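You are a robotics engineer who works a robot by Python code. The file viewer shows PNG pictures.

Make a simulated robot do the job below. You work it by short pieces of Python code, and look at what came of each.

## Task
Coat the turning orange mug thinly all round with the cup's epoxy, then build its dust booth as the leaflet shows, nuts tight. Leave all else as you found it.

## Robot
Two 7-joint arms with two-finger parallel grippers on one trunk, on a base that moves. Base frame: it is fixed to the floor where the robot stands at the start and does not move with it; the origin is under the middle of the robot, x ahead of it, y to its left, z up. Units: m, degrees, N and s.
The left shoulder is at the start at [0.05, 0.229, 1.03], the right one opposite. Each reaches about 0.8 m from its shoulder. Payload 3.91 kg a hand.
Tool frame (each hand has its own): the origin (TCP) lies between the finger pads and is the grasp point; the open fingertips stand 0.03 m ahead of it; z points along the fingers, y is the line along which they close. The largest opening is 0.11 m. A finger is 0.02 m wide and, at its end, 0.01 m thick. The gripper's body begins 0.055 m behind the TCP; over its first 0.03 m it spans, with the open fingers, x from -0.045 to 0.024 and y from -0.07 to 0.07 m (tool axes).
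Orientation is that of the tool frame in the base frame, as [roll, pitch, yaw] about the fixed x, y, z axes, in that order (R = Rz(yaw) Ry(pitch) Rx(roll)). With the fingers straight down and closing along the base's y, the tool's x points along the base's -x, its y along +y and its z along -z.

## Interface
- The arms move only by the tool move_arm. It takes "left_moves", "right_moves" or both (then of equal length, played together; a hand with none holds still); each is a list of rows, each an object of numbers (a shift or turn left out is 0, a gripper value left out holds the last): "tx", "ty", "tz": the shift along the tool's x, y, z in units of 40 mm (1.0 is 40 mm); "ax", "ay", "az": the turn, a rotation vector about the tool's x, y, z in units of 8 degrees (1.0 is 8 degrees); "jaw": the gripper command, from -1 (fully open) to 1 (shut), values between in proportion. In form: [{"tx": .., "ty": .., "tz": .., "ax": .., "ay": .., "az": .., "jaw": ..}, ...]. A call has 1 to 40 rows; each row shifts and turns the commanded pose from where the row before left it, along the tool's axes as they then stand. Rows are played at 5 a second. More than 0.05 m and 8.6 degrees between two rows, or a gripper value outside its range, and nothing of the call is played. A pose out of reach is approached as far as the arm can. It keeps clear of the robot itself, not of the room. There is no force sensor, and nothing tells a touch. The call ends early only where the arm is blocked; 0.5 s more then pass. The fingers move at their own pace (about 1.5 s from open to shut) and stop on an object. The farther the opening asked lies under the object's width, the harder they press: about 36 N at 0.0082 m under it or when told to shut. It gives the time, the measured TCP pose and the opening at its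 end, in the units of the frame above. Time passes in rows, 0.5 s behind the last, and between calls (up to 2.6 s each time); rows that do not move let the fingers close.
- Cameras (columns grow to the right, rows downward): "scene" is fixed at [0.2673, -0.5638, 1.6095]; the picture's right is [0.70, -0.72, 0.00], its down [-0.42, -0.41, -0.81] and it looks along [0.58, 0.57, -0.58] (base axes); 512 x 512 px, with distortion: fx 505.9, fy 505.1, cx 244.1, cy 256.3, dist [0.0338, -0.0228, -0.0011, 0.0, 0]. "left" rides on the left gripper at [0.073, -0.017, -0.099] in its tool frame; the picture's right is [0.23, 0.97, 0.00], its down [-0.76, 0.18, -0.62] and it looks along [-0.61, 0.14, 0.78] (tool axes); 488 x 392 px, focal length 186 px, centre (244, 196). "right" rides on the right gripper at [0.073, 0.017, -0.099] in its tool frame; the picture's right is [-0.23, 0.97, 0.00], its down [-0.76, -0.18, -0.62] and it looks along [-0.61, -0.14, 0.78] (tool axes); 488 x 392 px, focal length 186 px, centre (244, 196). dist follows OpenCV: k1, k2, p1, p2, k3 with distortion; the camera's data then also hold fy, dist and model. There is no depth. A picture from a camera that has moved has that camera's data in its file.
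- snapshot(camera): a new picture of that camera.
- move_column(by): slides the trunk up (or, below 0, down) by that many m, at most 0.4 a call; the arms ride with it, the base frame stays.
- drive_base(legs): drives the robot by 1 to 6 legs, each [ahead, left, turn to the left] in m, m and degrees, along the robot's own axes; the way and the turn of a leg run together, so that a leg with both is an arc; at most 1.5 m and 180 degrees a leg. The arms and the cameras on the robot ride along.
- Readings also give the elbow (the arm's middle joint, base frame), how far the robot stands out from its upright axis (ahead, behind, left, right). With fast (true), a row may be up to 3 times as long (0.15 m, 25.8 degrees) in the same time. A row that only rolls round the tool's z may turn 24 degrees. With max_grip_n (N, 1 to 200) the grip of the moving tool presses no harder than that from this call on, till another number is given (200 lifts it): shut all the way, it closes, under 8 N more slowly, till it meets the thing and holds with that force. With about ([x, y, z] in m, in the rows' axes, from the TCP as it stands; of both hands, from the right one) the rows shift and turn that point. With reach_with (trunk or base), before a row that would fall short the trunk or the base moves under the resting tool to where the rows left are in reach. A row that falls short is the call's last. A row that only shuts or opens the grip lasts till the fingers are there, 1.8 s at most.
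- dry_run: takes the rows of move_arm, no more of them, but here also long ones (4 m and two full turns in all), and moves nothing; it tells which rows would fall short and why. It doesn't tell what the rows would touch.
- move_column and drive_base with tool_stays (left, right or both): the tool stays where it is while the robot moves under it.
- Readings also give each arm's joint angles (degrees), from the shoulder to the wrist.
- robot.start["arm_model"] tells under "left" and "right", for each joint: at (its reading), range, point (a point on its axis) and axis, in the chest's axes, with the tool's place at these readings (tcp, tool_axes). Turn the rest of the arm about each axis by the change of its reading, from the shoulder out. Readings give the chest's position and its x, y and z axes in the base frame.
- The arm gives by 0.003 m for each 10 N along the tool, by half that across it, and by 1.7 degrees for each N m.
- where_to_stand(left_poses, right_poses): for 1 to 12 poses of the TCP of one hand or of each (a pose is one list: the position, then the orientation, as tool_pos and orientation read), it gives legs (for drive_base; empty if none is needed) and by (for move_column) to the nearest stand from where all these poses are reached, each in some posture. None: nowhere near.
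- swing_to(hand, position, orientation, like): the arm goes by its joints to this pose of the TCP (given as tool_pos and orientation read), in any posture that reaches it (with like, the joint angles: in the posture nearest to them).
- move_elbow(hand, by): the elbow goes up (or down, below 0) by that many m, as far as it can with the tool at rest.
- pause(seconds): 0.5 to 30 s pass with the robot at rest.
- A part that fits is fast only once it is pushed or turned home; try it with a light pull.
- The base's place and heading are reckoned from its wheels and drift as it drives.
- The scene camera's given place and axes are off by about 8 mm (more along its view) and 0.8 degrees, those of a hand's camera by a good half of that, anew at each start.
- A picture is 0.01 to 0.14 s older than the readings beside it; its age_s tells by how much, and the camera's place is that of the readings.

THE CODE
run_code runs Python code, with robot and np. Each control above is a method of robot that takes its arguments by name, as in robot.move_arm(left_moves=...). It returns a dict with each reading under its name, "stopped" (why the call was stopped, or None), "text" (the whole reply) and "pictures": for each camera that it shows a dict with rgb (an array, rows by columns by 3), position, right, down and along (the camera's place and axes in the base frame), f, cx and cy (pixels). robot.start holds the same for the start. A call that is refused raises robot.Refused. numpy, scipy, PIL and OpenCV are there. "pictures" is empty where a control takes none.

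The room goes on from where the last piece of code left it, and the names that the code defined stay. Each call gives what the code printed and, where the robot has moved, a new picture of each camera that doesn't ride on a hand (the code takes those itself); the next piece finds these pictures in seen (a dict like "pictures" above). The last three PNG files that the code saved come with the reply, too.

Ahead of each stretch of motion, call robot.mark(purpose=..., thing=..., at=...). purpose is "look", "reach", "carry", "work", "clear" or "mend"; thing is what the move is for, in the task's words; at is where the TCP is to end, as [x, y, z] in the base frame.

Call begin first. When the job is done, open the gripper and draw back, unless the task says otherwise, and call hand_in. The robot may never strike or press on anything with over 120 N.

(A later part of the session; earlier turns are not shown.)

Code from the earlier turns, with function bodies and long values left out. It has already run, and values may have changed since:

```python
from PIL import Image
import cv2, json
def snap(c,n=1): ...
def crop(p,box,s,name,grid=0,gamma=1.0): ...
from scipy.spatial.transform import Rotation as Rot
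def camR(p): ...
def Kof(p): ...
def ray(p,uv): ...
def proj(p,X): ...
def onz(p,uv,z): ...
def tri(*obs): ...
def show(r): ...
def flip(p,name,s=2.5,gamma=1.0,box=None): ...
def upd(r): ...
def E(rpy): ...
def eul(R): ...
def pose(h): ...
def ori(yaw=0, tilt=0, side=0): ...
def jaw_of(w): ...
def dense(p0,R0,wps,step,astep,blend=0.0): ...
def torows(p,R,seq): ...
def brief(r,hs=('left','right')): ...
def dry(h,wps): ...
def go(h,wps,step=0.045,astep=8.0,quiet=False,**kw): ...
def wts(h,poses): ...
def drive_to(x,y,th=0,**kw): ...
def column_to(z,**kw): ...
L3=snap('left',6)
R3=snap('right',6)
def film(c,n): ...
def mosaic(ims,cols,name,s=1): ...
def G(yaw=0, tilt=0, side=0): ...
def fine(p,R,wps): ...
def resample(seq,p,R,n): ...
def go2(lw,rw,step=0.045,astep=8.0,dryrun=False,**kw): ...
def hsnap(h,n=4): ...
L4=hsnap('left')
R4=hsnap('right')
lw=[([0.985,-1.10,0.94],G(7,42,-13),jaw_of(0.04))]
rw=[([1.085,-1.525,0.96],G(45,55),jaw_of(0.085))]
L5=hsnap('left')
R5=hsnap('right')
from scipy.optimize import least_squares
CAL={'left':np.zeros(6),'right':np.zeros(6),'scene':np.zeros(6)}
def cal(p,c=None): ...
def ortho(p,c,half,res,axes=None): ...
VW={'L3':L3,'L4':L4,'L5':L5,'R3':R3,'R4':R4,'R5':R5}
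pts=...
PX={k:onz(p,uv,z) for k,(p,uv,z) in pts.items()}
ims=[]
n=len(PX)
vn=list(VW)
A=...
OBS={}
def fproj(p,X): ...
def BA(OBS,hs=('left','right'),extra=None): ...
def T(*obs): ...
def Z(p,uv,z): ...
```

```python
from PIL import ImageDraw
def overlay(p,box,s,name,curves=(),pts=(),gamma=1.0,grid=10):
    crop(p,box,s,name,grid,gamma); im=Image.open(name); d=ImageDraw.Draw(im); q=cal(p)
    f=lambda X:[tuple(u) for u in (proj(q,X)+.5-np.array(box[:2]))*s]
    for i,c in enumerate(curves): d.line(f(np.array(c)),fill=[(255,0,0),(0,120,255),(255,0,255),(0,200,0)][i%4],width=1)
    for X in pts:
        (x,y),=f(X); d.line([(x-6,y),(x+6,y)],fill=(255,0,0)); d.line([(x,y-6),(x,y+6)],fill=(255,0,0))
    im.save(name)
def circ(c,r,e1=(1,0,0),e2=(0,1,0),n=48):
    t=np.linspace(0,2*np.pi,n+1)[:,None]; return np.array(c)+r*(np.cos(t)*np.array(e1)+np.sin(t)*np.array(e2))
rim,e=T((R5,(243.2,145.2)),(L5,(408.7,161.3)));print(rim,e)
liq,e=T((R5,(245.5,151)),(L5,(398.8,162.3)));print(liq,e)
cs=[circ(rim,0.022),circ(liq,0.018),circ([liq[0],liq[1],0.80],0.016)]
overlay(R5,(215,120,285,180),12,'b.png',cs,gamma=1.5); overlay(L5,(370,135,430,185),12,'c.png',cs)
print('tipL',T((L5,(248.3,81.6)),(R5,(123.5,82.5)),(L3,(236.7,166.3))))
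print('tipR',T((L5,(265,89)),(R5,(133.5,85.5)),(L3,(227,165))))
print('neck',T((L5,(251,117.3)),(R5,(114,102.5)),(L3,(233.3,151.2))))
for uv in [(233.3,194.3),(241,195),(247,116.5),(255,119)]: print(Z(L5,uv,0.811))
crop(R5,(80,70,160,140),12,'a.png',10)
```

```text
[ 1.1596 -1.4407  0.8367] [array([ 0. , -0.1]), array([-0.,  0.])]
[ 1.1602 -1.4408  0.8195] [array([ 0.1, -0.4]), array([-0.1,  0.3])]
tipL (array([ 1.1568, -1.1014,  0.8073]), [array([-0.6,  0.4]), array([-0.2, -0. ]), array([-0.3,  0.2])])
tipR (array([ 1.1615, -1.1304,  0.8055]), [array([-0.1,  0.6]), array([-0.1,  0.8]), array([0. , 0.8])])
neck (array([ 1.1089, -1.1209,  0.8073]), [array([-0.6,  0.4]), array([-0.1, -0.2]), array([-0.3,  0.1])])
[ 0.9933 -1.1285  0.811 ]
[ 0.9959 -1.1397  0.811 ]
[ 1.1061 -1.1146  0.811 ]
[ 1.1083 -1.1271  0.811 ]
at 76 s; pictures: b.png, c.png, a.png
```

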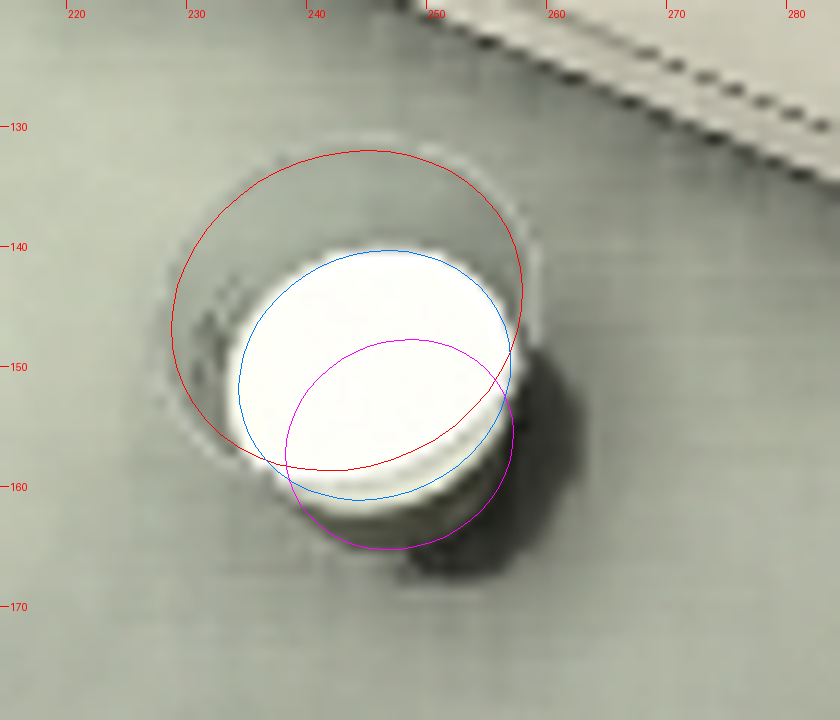

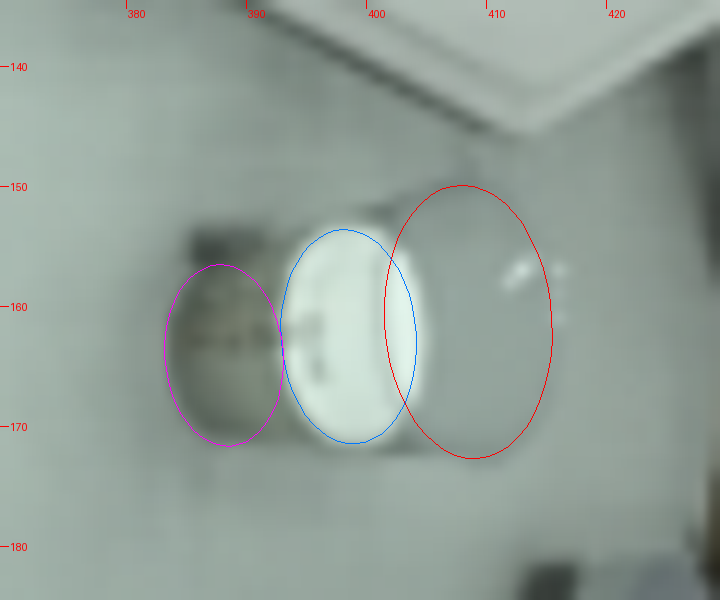

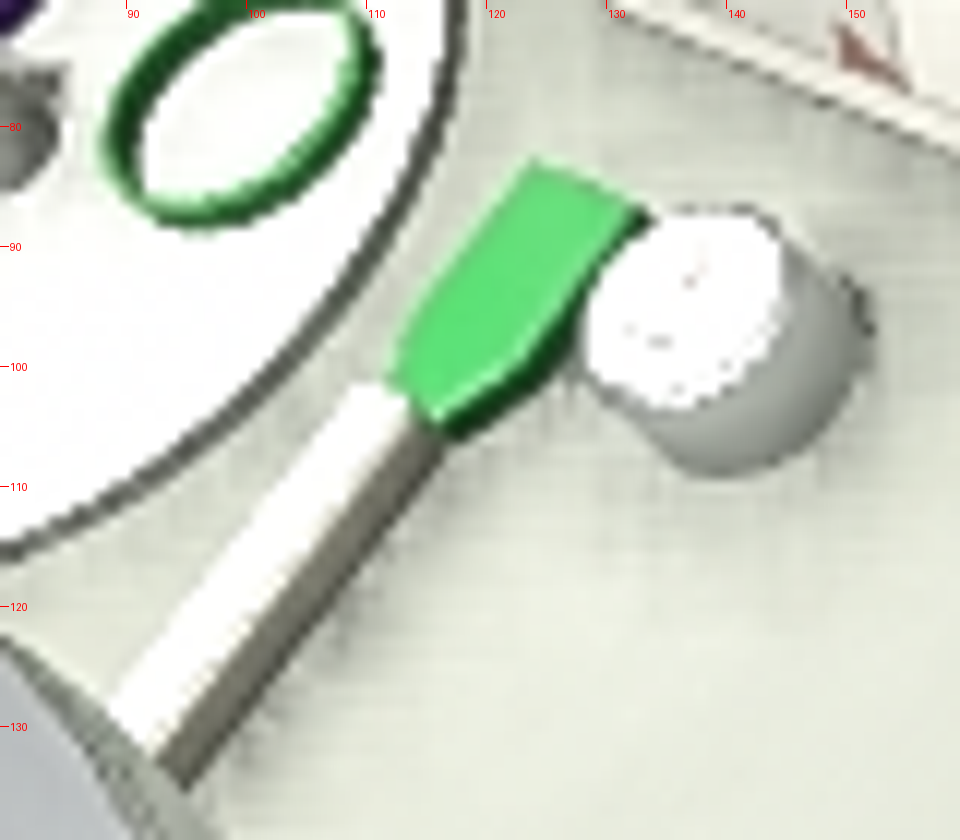

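```python
def intool(p):
    q=cal(p); Ri=p['tR'].inv(); o=dict(q); o['position']=Ri.apply(q['position']-p['tp'])
    for k in('right','down','along'): o[k]=Ri.apply(q[k])
    return o
def mirror(o):
    m=dict(o)
    for k in('position','right','down','along'): m[k]=o[k]*[1,-1,1]
    return m
lt,rt=intool(L5),intool(R4); print(lt['position'],rt['position'])
crop(L5,(60,130,440,320),3.4,'a.png',10,0.6); crop(R5,(40,130,450,330),3.2,'b.png',10,0.6)
for nm,a,b in [('s1',(129,231),(94.5,276.5)),('s2',(196,240.3),(147.5,269.5)),('s3',(334,260),(298.7,248.7)),('s4',(383.5,267),(373,239)),('barL',(76,256),(52,311.5)),('barR',(421.5,298),(436,269.5)),('topL',(113,208.5),(88,259)),('topR',(388,251.5),(388,213.5))]:
    print(nm,tri((lt,a),(rt,b)))
print('lug',T((L5,(323.5,201)),(L4,(323.5,81)),(R5,(22,102))),T((L5,(354,183.5)),(L4,(346,61.5)),(L3,(199.5,134))))
print('stud',T((L5,(393,205.5)),(L4,(357,81)),(L3,(195,131.5))))
print('studBR',T((R5,(77,173)),(L3,(78,115.5))),'lugBR',T((R5,(127.5,171)),(L3,(93.5,120))),T((R5,(127.5,198)),(L3,(80,107.5))))
print('rim',Z(L4,(309,160),0.93),Z(L4,(315,125),0.93),Z(L4,(325,108),0.93))
```

```text
[ 0.077  -0.0201 -0.1028] [ 0.0741  0.0199 -0.0977]
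s1 (array([ 0.0245, -0.0456, -0.0638]), [array([ 0.3, -1.1]), array([-0. ,  1.1])])
s2 (array([ 0.0249, -0.0246, -0.0641]), [array([ 0.1, -0.6]), array([0. , 0.7])])
s3 (array([ 0.0252,  0.0252, -0.0643]), [array([-0. , -0.2]), array([0.1, 0.2])])
s4 (array([ 0.0255,  0.0455, -0.0646]), [array([0. , 0.2]), array([-0.1, -0.3])])
barL (array([ 0.0239, -0.0546, -0.0738]), [array([ 0.4, -1.1]), array([-0.2,  1. ])])
barR (array([ 0.0252,  0.0539, -0.0748]), [array([0.1, 0.2]), array([-0.2, -0.3])])
topL (array([ 0.0244, -0.0548, -0.0554]), [array([ 0.3, -1.1]), array([0., 1.])])
topR (array([ 0.024 ,  0.055 , -0.0553]), [array([0. , 0.1]), array([-0.1, -0.2])])
lug (array([ 1.0086, -1.1805,  0.925 ]), [array([ 3. , -6.6]), array([ 0.1, -5.8]), array([-5. ,  7.9])]) (array([ 1.0252, -1.1996,  0.9341]), [array([-0.5, -0. ]), array([0.6, 0.2]), array([0.2, 0.1])])
stud (array([ 1.007 , -1.203 ,  0.9688]), [array([ 0.4, -0.6]), array([ 0., -0.]), array([ 0. , -0.3])])
studBR (array([ 1.0238, -1.4085,  0.9676]), [array([ 0.2, -0.5]), array([-0.1, -0.2])]) lugBR (array([ 1.0428, -1.4083,  0.9326]), [array([ 0. , -0.1]), array([-0. , -0.1])]) (array([ 1.0237, -1.428 ,  0.9314]), [array([ 0.1, -0.2]), array([-0.1, -0.1])])
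rim [ 0.8955 -1.1984  0.93  ] [ 0.9488 -1.189   0.93  ] [ 0.9723 -1.1948  0.93  ]
at 76 s; pictures: a.png, b.png
```

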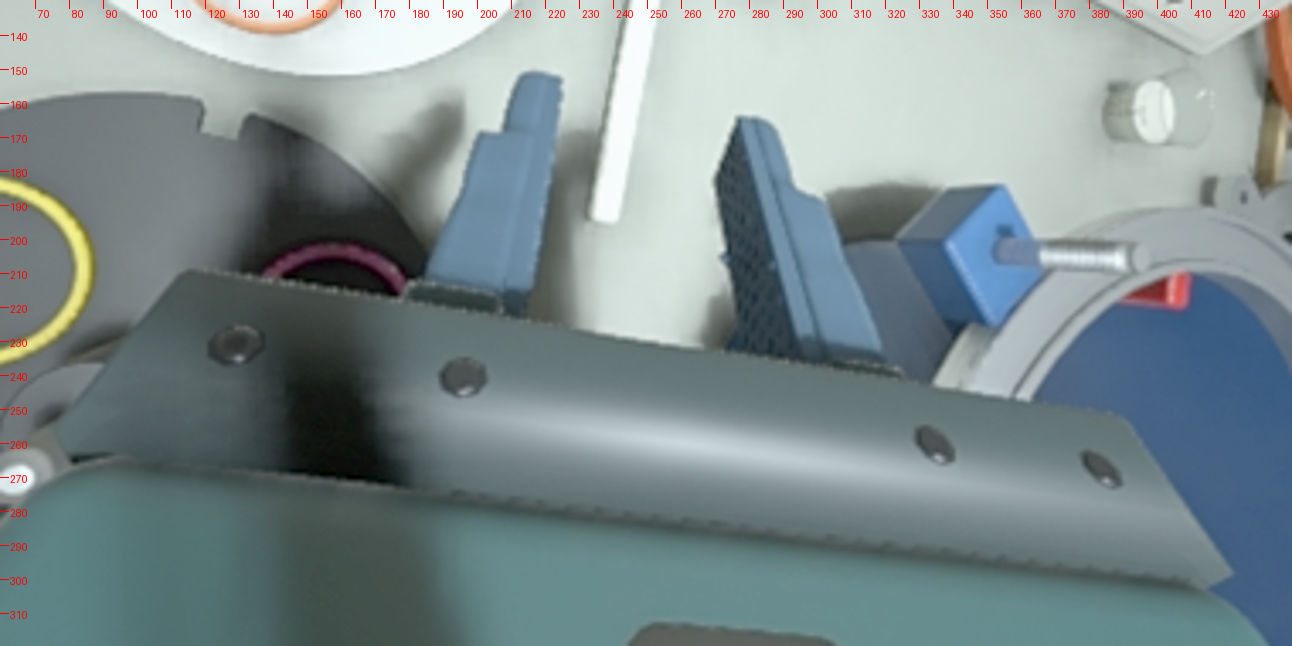

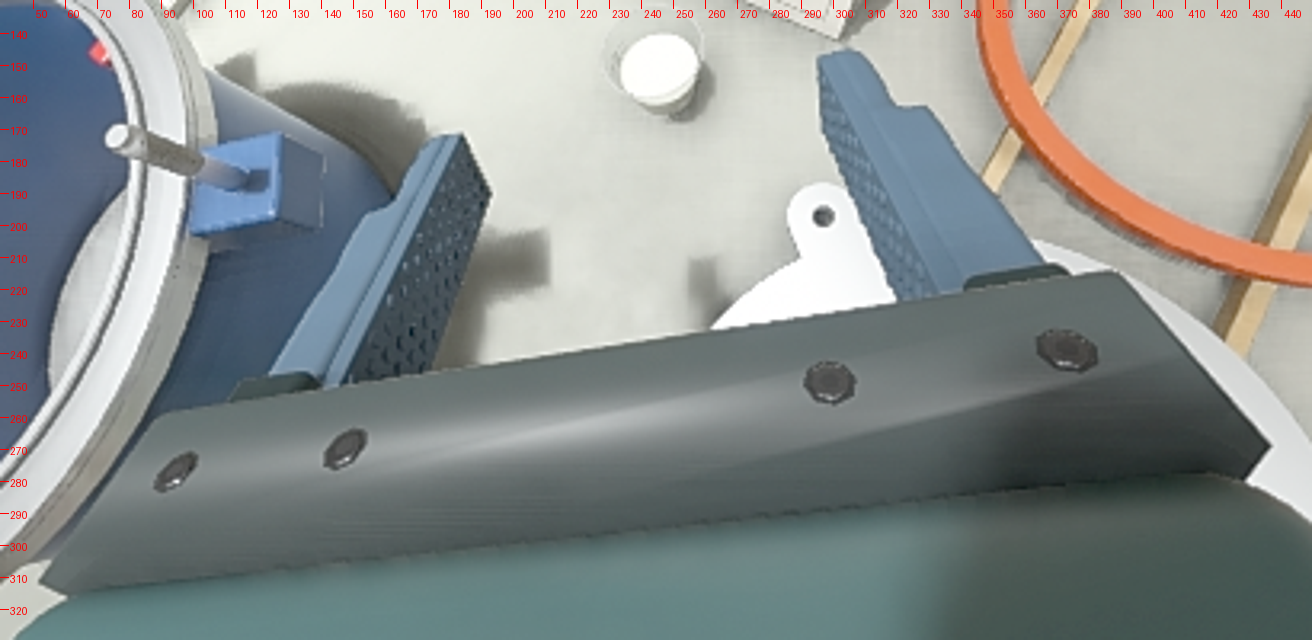

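```python
for p in (L5,R5):
    w=p['open']/2; print(proj(intool(p),[[.01,w,.03],[-.01,w,.03],[.01,-w,.03],[-.01,-w,.03]]))
robot.mark(purpose='reach',thing='spatula and epoxy cup',at=[0.995,-1.122,0.865])
lw=[([0.995,-1.122,0.935],G(4,40,-6),jaw_of(0.03))]
rw=[([1.115,-1.47,0.95],G(33,50),jaw_of(0.07))]
go2(lw,rw)
column_to(1.06)
L6=hsnap('left');R6=hsnap('right')
sp=[[0.9946,-1.1341,0.811],[1.1072,-1.1208,0.811]]
overlay(L6,(0,0,488,392),2.5,'a.png',[sp],grid=20); overlay(R6,(0,0,488,392),2.5,'b.png',[circ(rim,0.023),circ(liq,0.0185)],grid=20)
```

```text
[[274.8138 164.5029]
 [267.3394 184.2886]
 [225.9922 154.174 ]
 [222.0754 175.4487]]
[[291.8999 146.796 ]
 [293.7647 169.868 ]
 [184.0342 170.3387]
 [193.9205 189.9127]]
t=76.9 stop=None base=[0.4157, -1.2887, -0.7] cz=1.127
  left [0.9962, -1.1194, 0.9356] [172.1, -39.7, 9.3] open=0.0297 q=[109.1, 38.0, -123.9, 103.0, -123.7, 50.0, 89.9] elb=[0.7141, -0.8908, 1.2019]
  right [1.115, -1.4725, 0.9498] [179.8, -50.2, 32.9] open=0.0701 q=[103.0, 29.6, -127.2, 66.3, -52.9, 18.0, -15.6] elb=[0.7332, -1.6672, 1.1786]
t=78.4 stop=None base=[0.4157, -1.2887, -0.7] cz=1.065
  left [0.995, -1.1211, 0.8699] [172.1, -39.9, 9.3] open=0.0297 q=[108.0, 38.3, -123.1, 103.0, -124.7, 50.3, 90.0] elb=[0.7162, -0.8863, 1.1316]
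  right [1.1155, -1.4726, 0.8834] [179.7, -50.2, 33.0] open=0.0701 q=[102.0, 30.0, -125.8, 66.3, -55.2, 18.3, -14.5] elb=[0.7385, -1.667, 1.1127]
at 80 s; pictures: scene, a.png, b.png
```

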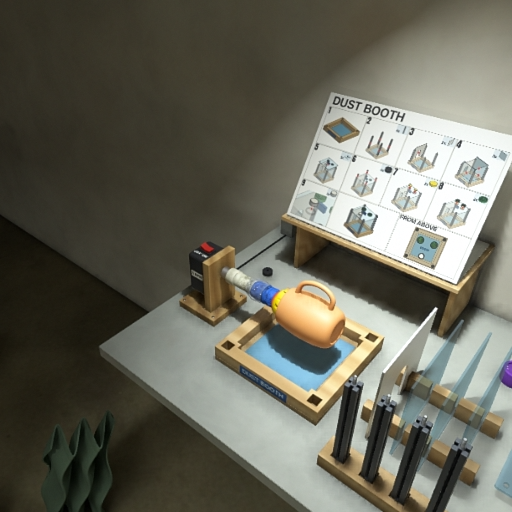

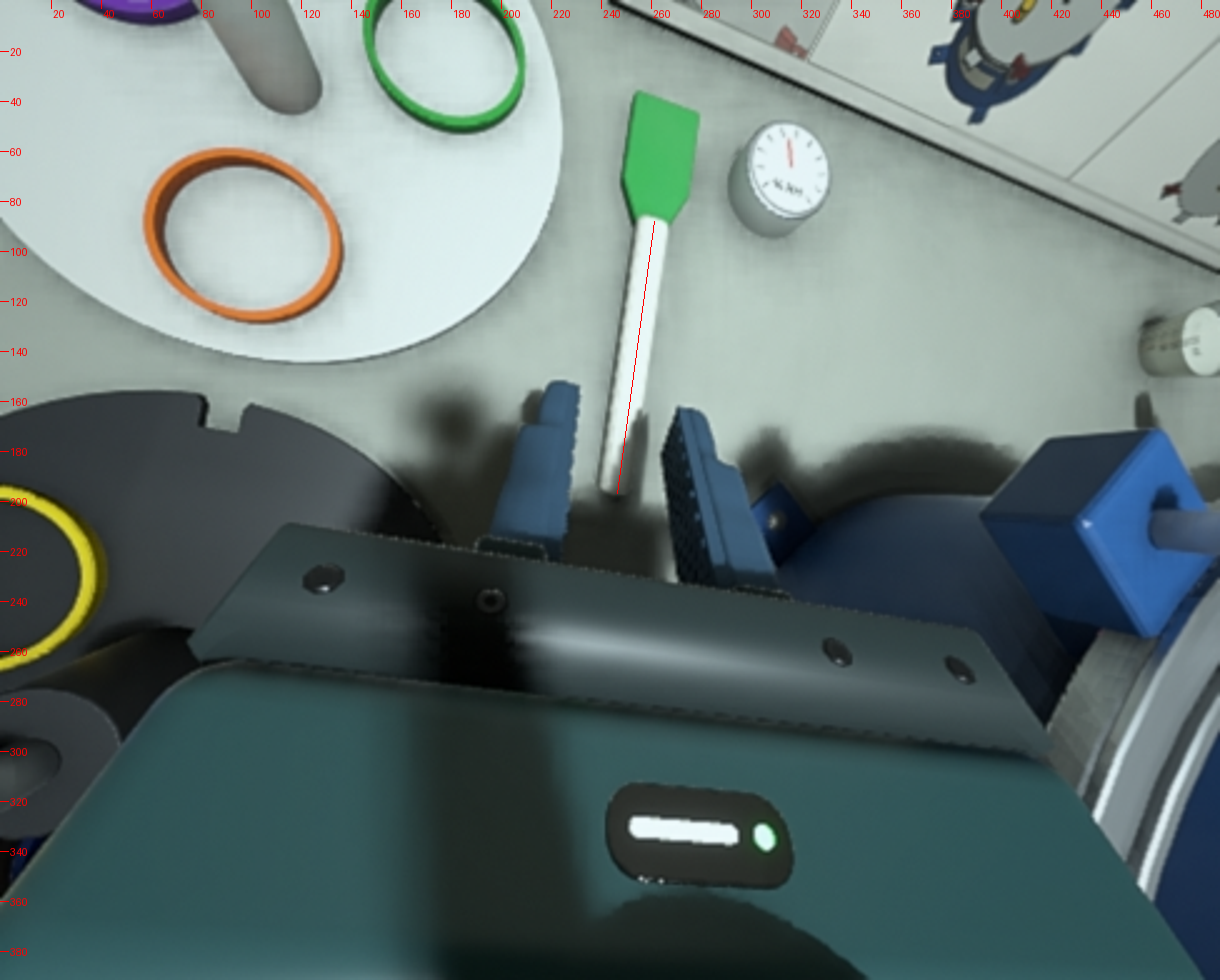

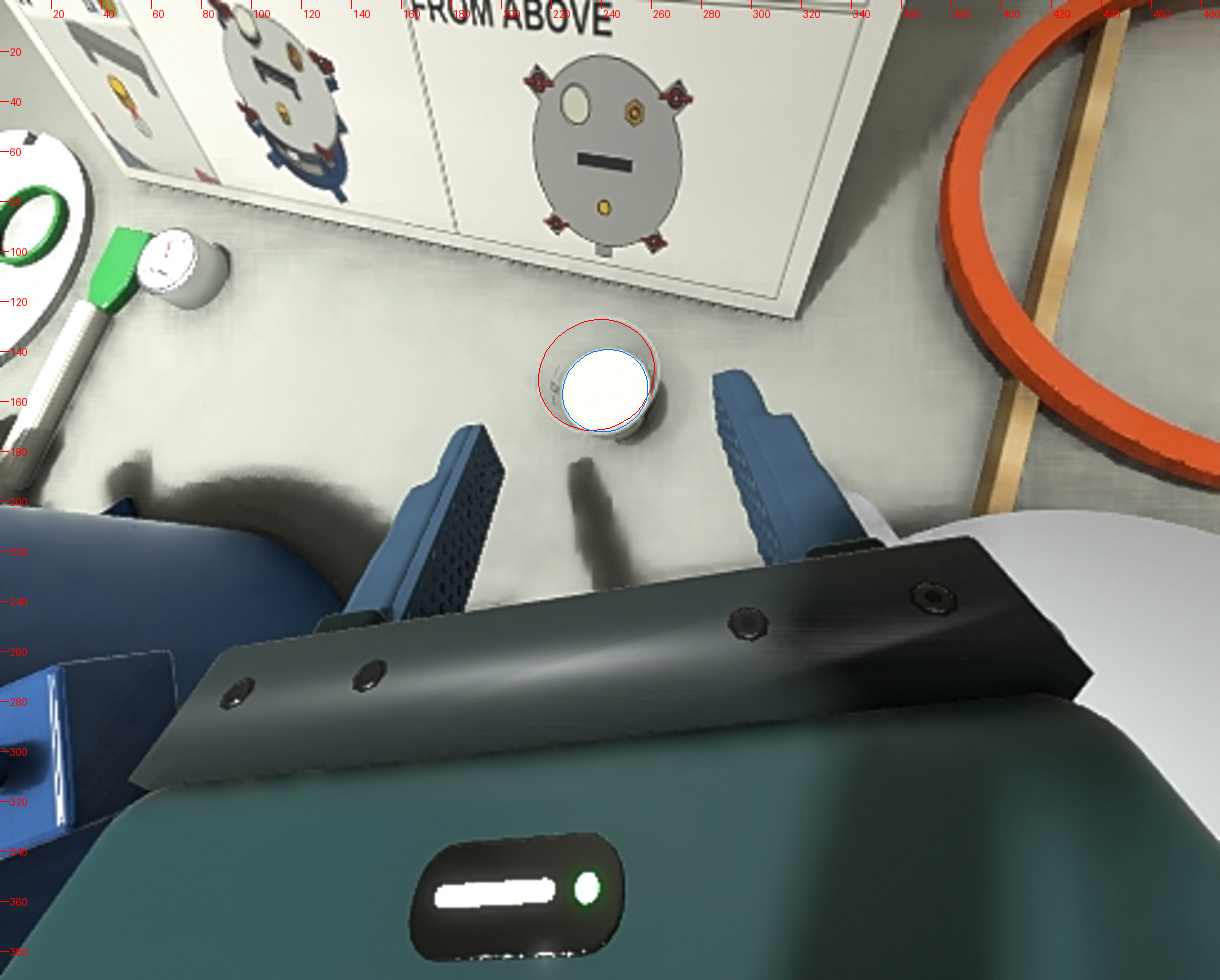

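```python
crop(L6,(215,130,300,215),11,'a.png',10,1.6); crop(R6,(0,80,100,210),8,'b.png',10,1.3); crop(R6,(205,115,275,185),12,'c.png',10,1.3)
print(T((L6,(245.2,196)),(L5,(237.3,194.7)),(L4,(272.3,79.3))))
print(T((L6,(254.3,35.7)),(L5,(248.3,81.6)),(R6,(47.3,90))),T((L6,(279,44.3)),(L5,(265,89)),(R6,(61,91.5))))
print(T((R6,(239.5,150.5)),(R5,(243.2,145.2)),(L5,(408.7,161.3))))
```

```text
(array([ 0.994 , -1.1312,  0.819 ]), [array([0.6, 0.8]), array([-0.3, -0.3]), array([-0.1, -0.2])])
(array([ 1.1588, -1.1016,  0.8063]), [array([0.5, 1.4]), array([-0.4, -0.4]), array([-0.3, -0.5])]) (array([ 1.1633, -1.1295,  0.8057]), [array([0.4, 1. ]), array([-0.2, -0.8]), array([-0.1,  0.1])])
(array([ 1.1596, -1.4416,  0.8362]), [array([-0.9, -0.9]), array([0.6, 0.4]), array([-0. ,  0.3])])
at 80 s; pictures: a.png, b.png, c.png
```

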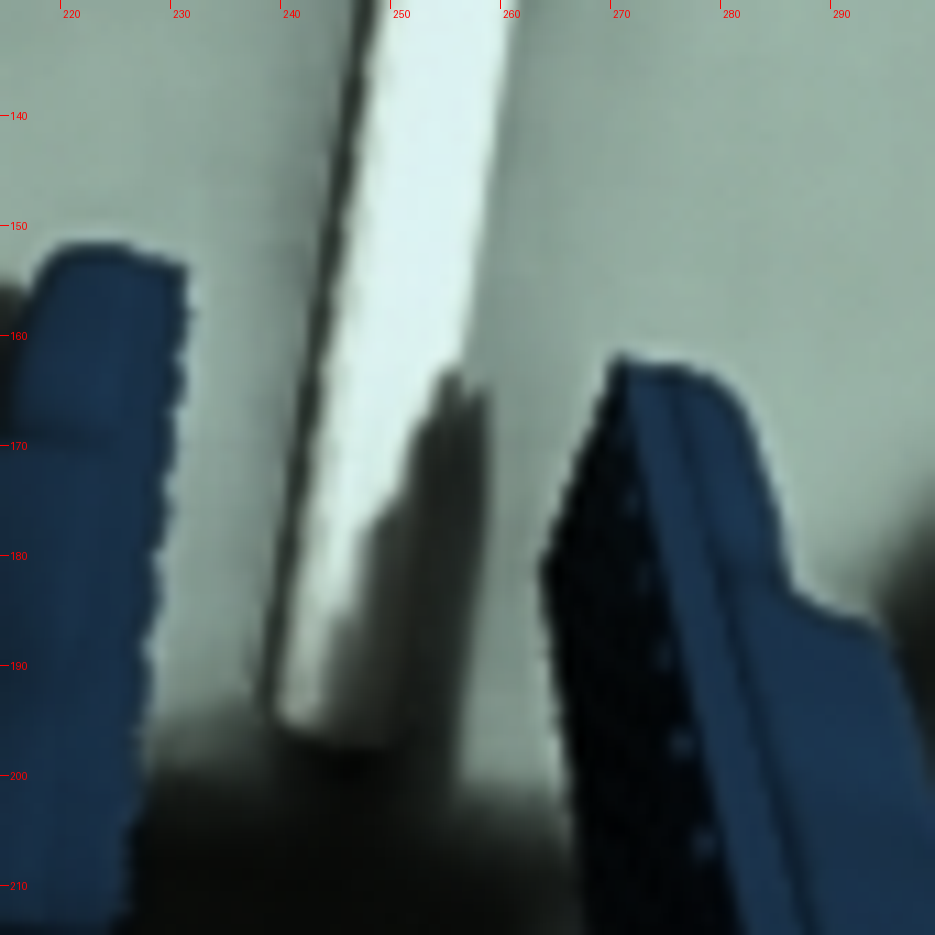

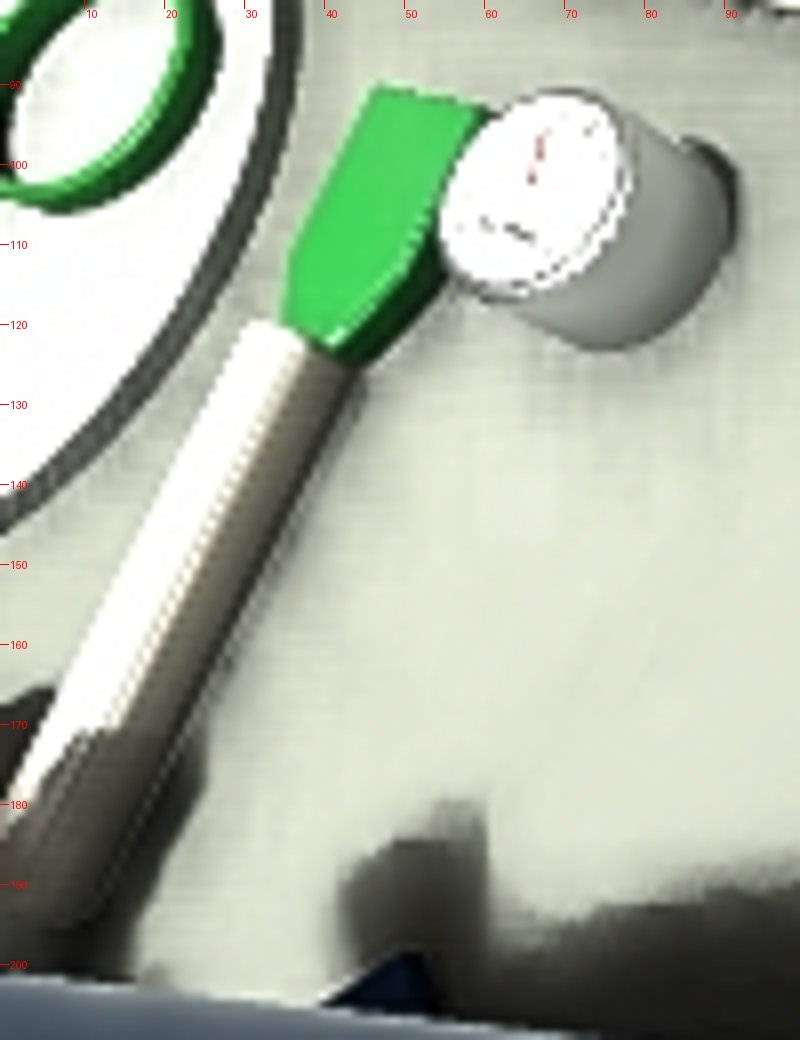

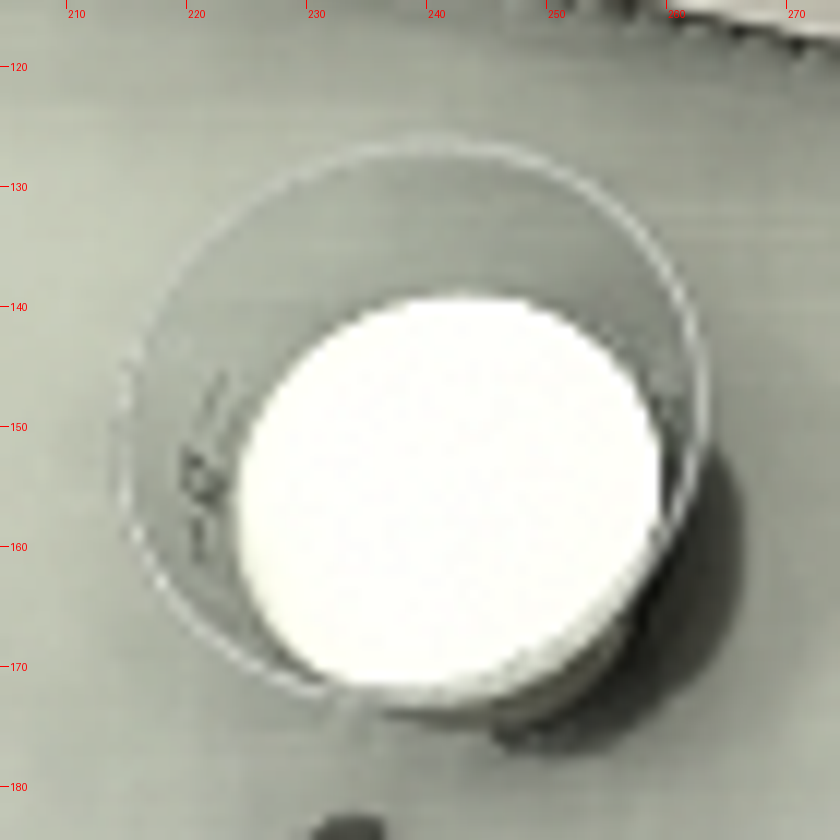

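```python
robot.mark(purpose='reach',thing='spatula and epoxy cup',at=[1.003,-1.127,0.8325])
lw=[([1.003,-1.126,0.845],G(5,40,-6)),([1.003,-1.127,0.8325],G(5,40,-6))]
rw=[([1.142,-1.453,0.848],G(33,50)),([1.160,-1.4412,0.830],G(33,50))]
go2(lw,rw,dryrun=True)
go2(lw,rw,step=0.02)
L7=hsnap('left');R7=hsnap('right')
crop(L7,(150,0,370,260),4,'a.png',10); crop(R7,(150,100,350,270),5,'b.png',10)
```

```text
every row is in reach
t=82.1 stop=None base=[0.4157, -1.2887, -0.7] cz=1.065
  left [1.0028, -1.1262, 0.8317] [172.1, -39.8, 9.8] open=0.0295 q=[102.1, 35.9, -122.8, 99.3, -129.8, 49.0, 93.4] elb=[0.7249, -0.8993, 1.1088]
  right [1.1595, -1.4397, 0.8308] [179.9, -49.6, 33.3] open=0.0701 q=[86.8, 17.8, -112.8, 41.2, -50.7, 24.9, -29.1] elb=[0.7632, -1.6035, 1.0391]
at 84 s; pictures: scene, a.png, b.png
```

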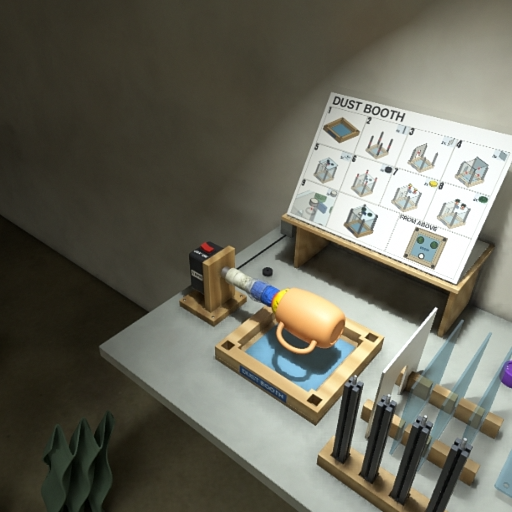

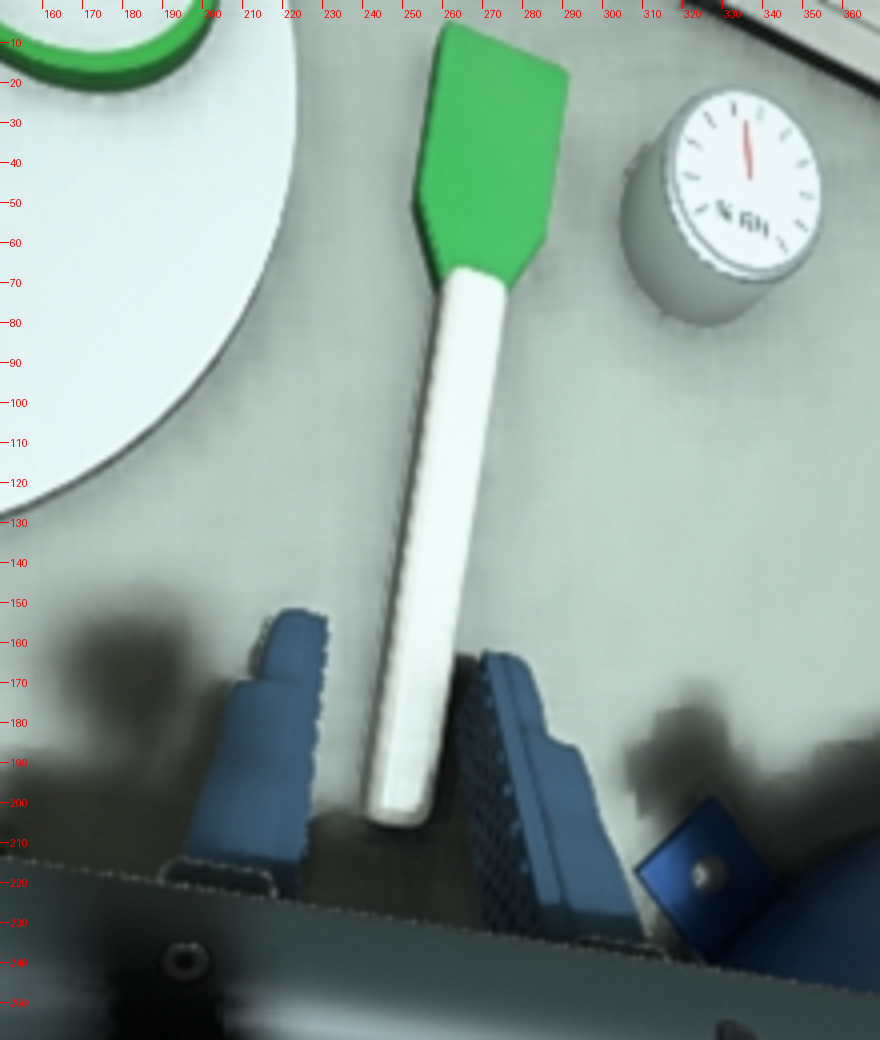

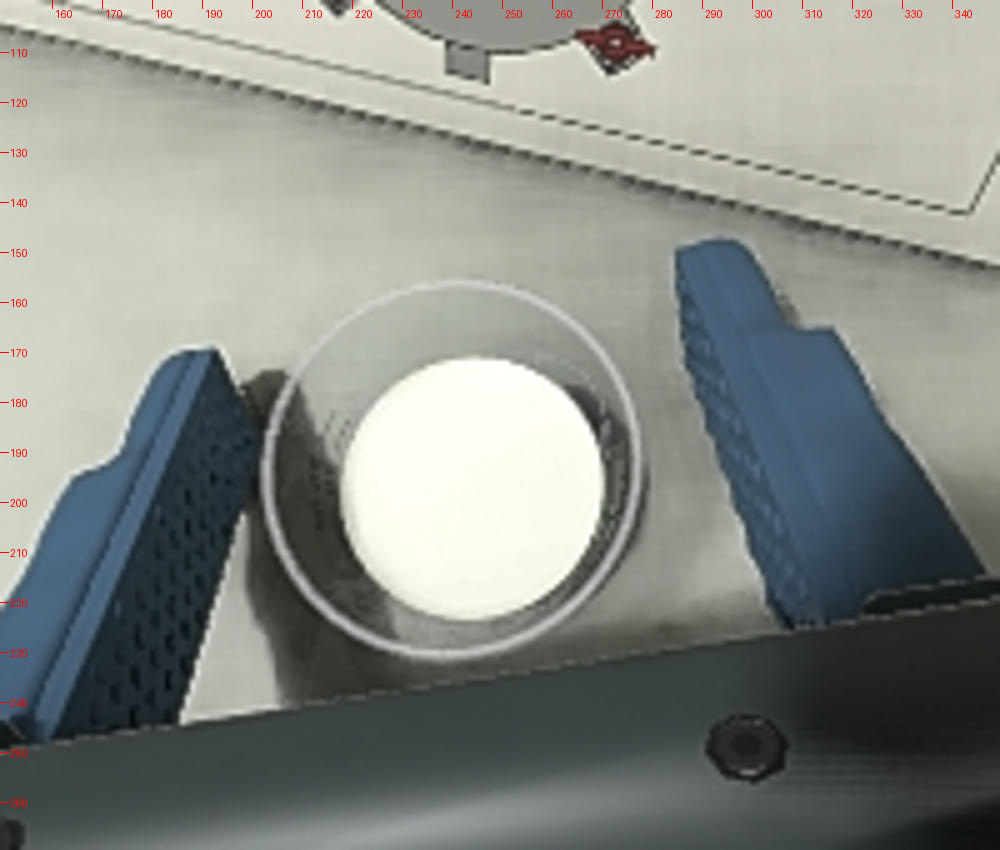

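```python
def grip(h,w,force=None,quiet=False):
    kw={} if force is None else {'max_grip_n':force}
    r=upd(robot.move_arm(**{h+'_moves':[{'jaw':1.0 if w is None else jaw_of(w)}]},**kw))
    if not quiet: brief(r,(h,))
    return r
grip('left',None); grip('right',None,10)
SPAT_HOME=pose('left'); CUP_HOME=pose('right')
L8=hsnap('left');R8=hsnap('right')
robot.mark(purpose='carry',thing='spatula and epoxy cup',at=[1.0,-1.11,0.88])
go2([([1.0,-1.12,0.88],None)],[([1.15,-1.448,0.875],None)],step=0.02)
L9=hsnap('left');R9=hsnap('right')
mosaic([L8['rgb'][0:260,150:370],L9['rgb'][0:260,150:370]],2,'a.png',3);mosaic([R8['rgb'][120:260,170:320],R9['rgb'][120:260,170:320]],2,'b.png',4)
```

```text
t=87.2 stop=None base=[0.4157, -1.2887, -0.7] cz=1.065
  left [1.003, -1.1252, 0.8314] [172.1, -39.1, 9.9] open=0.0129 q=[102.3, 35.9, -122.8, 99.0, -128.7, 48.9, 92.5] elb=[0.7267, -0.9002, 1.1089]
t=89.5 stop=None base=[0.4157, -1.2887, -0.7] cz=1.065
  right [1.1593, -1.4399, 0.8308] [179.8, -49.7, 33.3] open=0.0443 q=[86.8, 17.9, -112.9, 41.4, -50.8, 24.7, -29.1] elb=[0.7607, -1.6051, 1.0422]
t=92.3 stop=None base=[0.4157, -1.2887, -0.7] cz=1.065
  left [0.999, -1.1226, 0.8799] [172.2, -39.1, 9.9] open=0.0129 q=[108.3, 38.0, -121.8, 101.9, -121.9, 51.4, 87.9] elb=[0.716, -0.8902, 1.136]
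  right [1.1502, -1.4478, 0.8734] [179.8, -49.7, 33.4] open=0.0439 q=[94.1, 22.2, -116.9, 50.3, -52.9, 24.9, -22.1] elb=[0.7538, -1.6276, 1.0785]
at 94 s; pictures: scene, a.png, b.png
```

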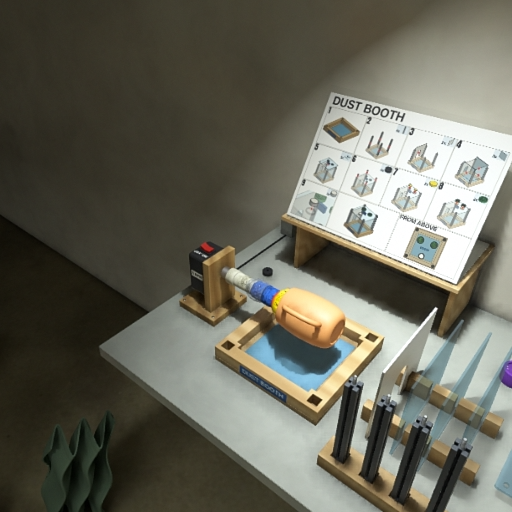

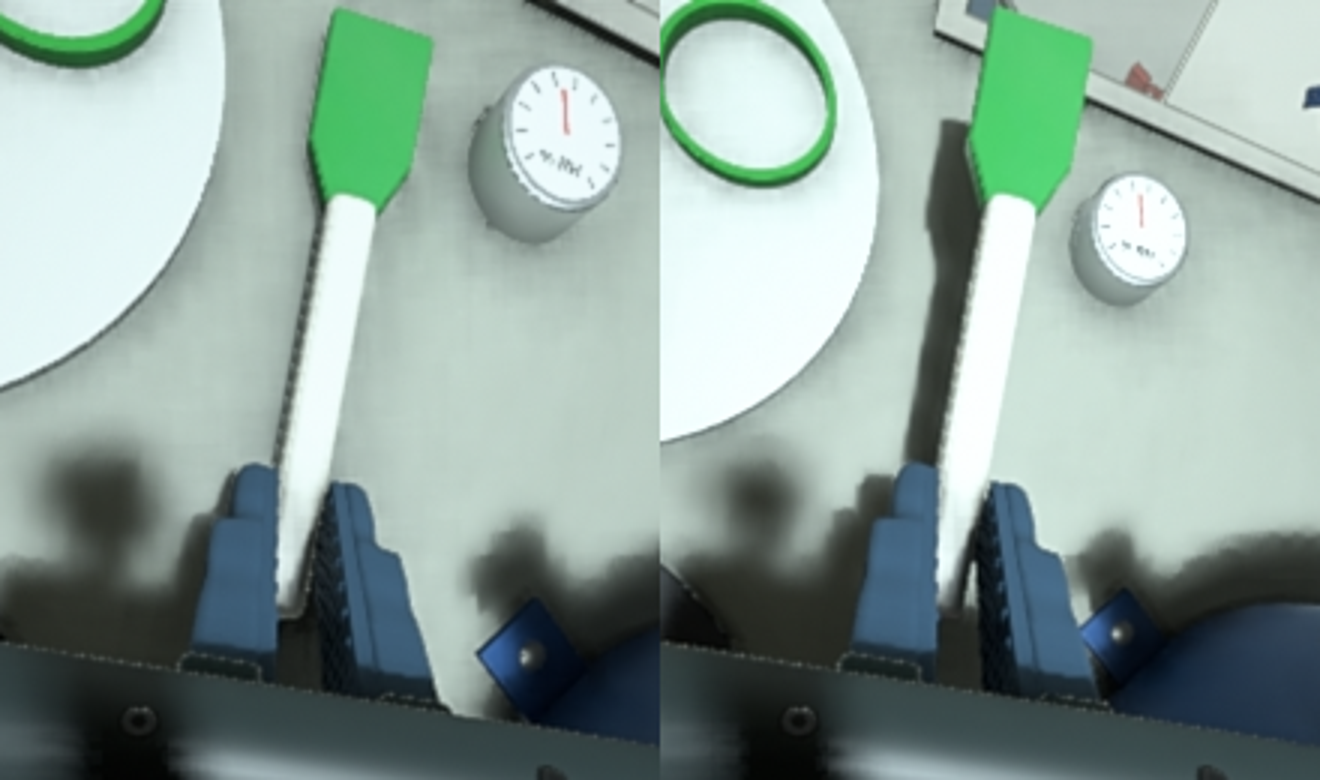

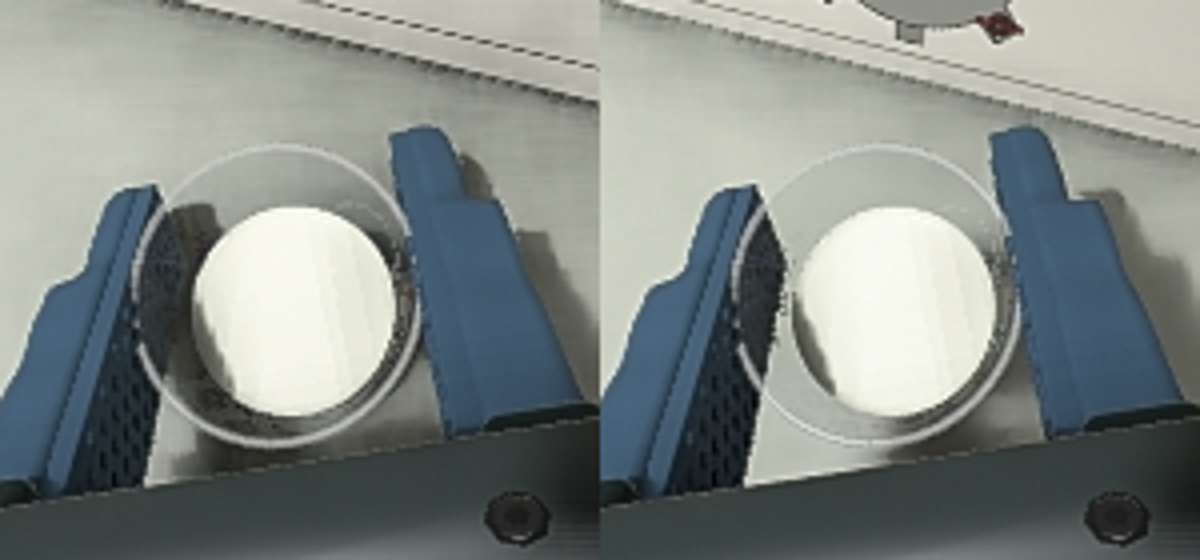

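```python
def Rz(a): return Rot.from_euler('z',a,degrees=True)
RCUP=CUP_HOME[1]   # hand orientation with the cup upright (azimuth 33.3)
# spatula in the left tool frame
pL,RL=L8['tp'],L8['tR']
tl=Z(L8,(262,3),0.805); tr=Z(L8,(294.3,13.5),0.807); print(tl,tr,np.linalg.norm(tl-tr))
robot.mark(purpose='carry',thing='spatula and epoxy cup',at=[0.80,0.12,1.15])
go2([([0.98,-1.11,0.98],G(5,40,-3)),([0.84,-1.08,1.06],G(0,40,0))],[([1.11,-1.48,0.98],None),([0.90,-1.55,1.06],Rz(25)*RCUP)],step=0.035)
column_to(1.16)
drive_to(0.40,-0.10,0)
L10=hsnap('left');R10=hsnap('right')
flip(L10,'a.png');flip(R10,'b.png')
```

```text
[ 1.1595 -1.1018  0.805 ] [ 1.1632 -1.1307  0.807 ] 0.029168558838056975
t=96.8 stop=None base=[0.4158, -1.2887, -0.7] cz=1.063
  left [0.8414, -1.079, 1.0585] [180.0, -40.4, 0.1] open=0.0129 q=[142.0, 58.9, -115.6, 131.5, -96.0, 74.7, 72.5] elb=[0.5833, -0.8103, 1.1964]
  right [0.8986, -1.5512, 1.0593] [-180.0, -50.0, 58.0] open=0.0439 q=[130.7, 70.8, -117.4, 104.6, -49.8, 53.8, -33.4] elb=[0.5569, -1.811, 1.1352]
t=98.7 stop=None base=[0.4157, -1.2887, -0.7] cz=1.156
  left [0.8408, -1.0792, 1.1542] [179.9, -40.4, 0.1] open=0.0129 q=[142.3, 58.8, -115.5, 131.1, -95.4, 74.8, 72.1] elb=[0.5811, -0.812, 1.2888]
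  right [0.8986, -1.551, 1.1553] [-179.9, -50.0, 57.9] open=0.0439 q=[131.0, 70.6, -117.2, 104.3, -49.5, 54.3, -33.2] elb=[0.5598, -1.8125, 1.2277]
t=109.2 stop=None base=[0.3911, -0.1289, 0.8] cz=1.157
  left [0.8102, 0.0975, 1.155] [180.0, -40.2, 1.4] open=0.0129 q=[142.4, 58.8, -115.4, 131.1, -95.3, 74.9, 72.1] elb=[0.548, 0.3577, 1.2894]
  right [0.8786, -0.3747, 1.1547] [179.9, -50.0, 59.1] open=0.0439 q=[131.0, 70.6, -117.2, 104.3, -49.6, 54.3, -33.2] elb=[0.5428, -0.6411, 1.2278]
at 111 s; pictures: scene, a.png, b.png
```

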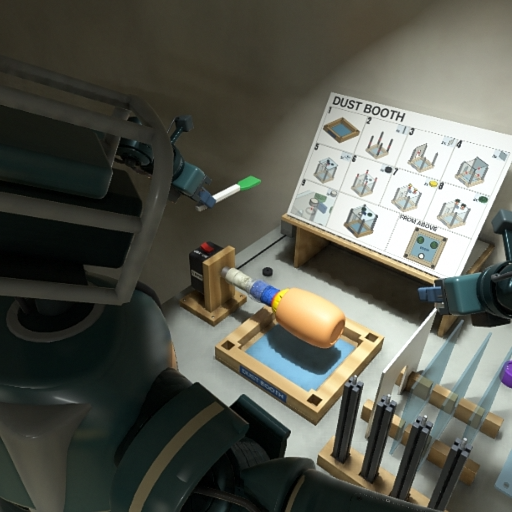

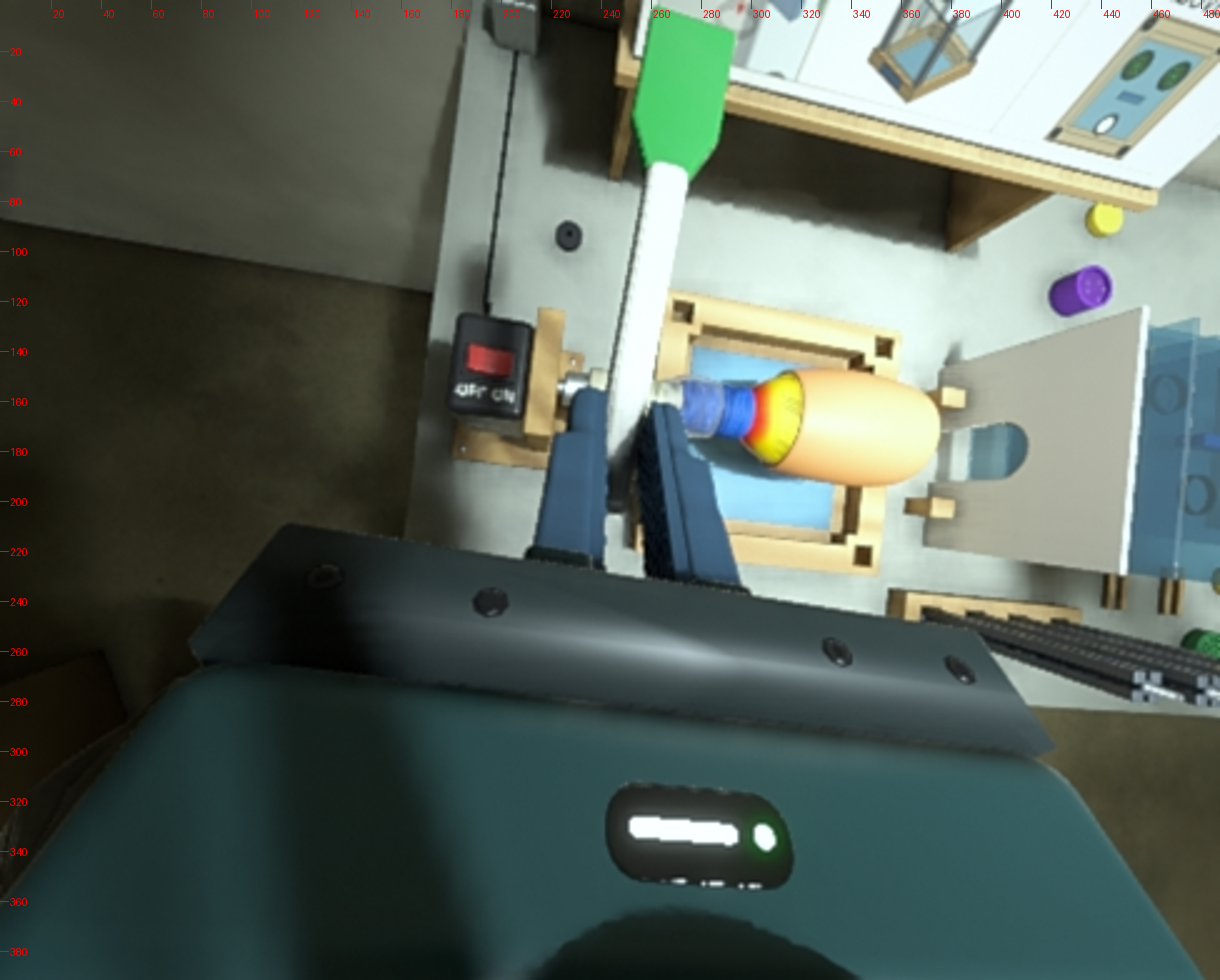

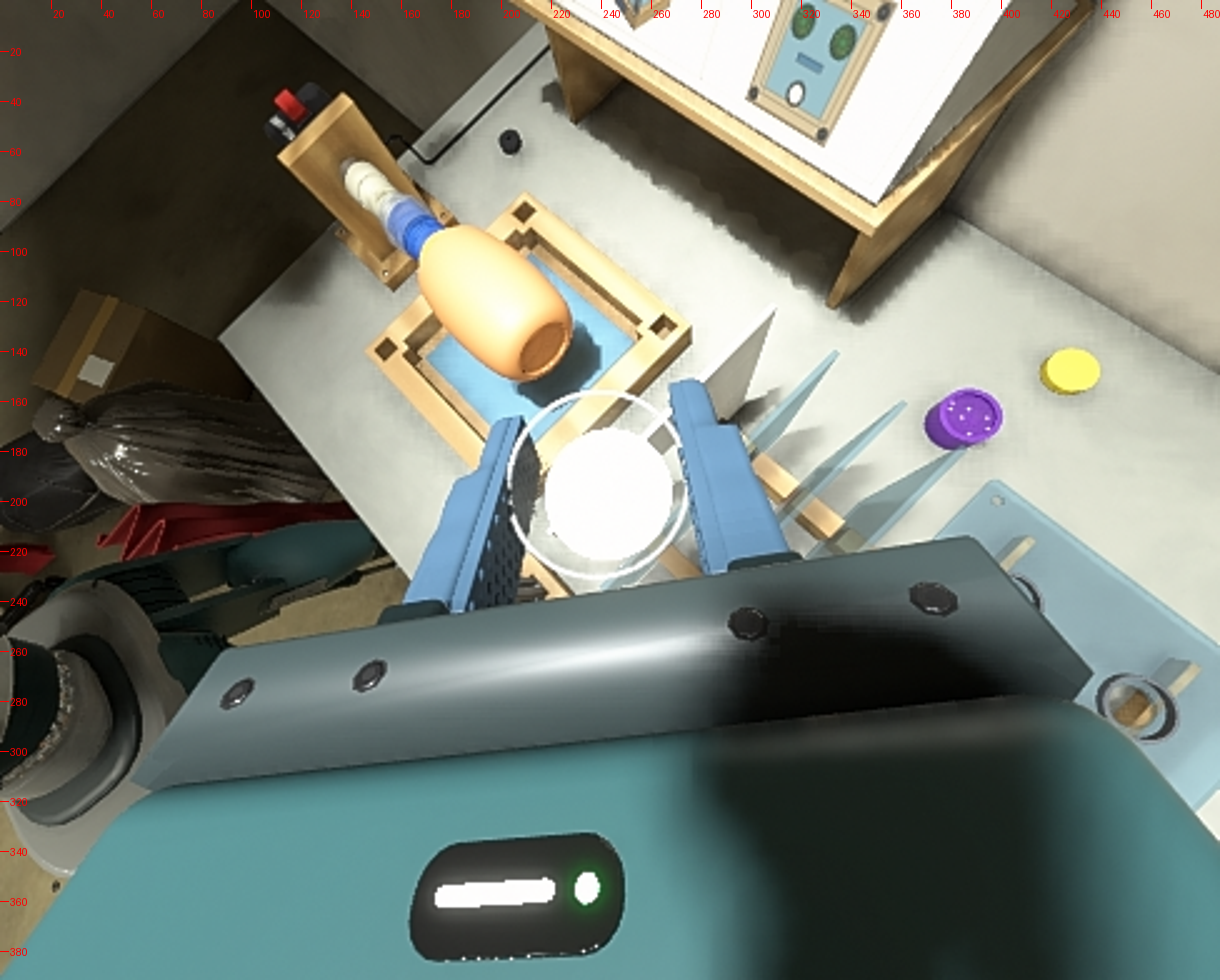

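```python
S1=snap('scene',4)
crop(L10,(170,80,400,250),5.5,'a.png',10); crop(R10,(90,20,320,200),5.5,'b.png',10); crop(S1,(170,160,400,430),4.5,'c.png',10)
```

```text
at 114 s; pictures: a.png, b.png, c.png
```

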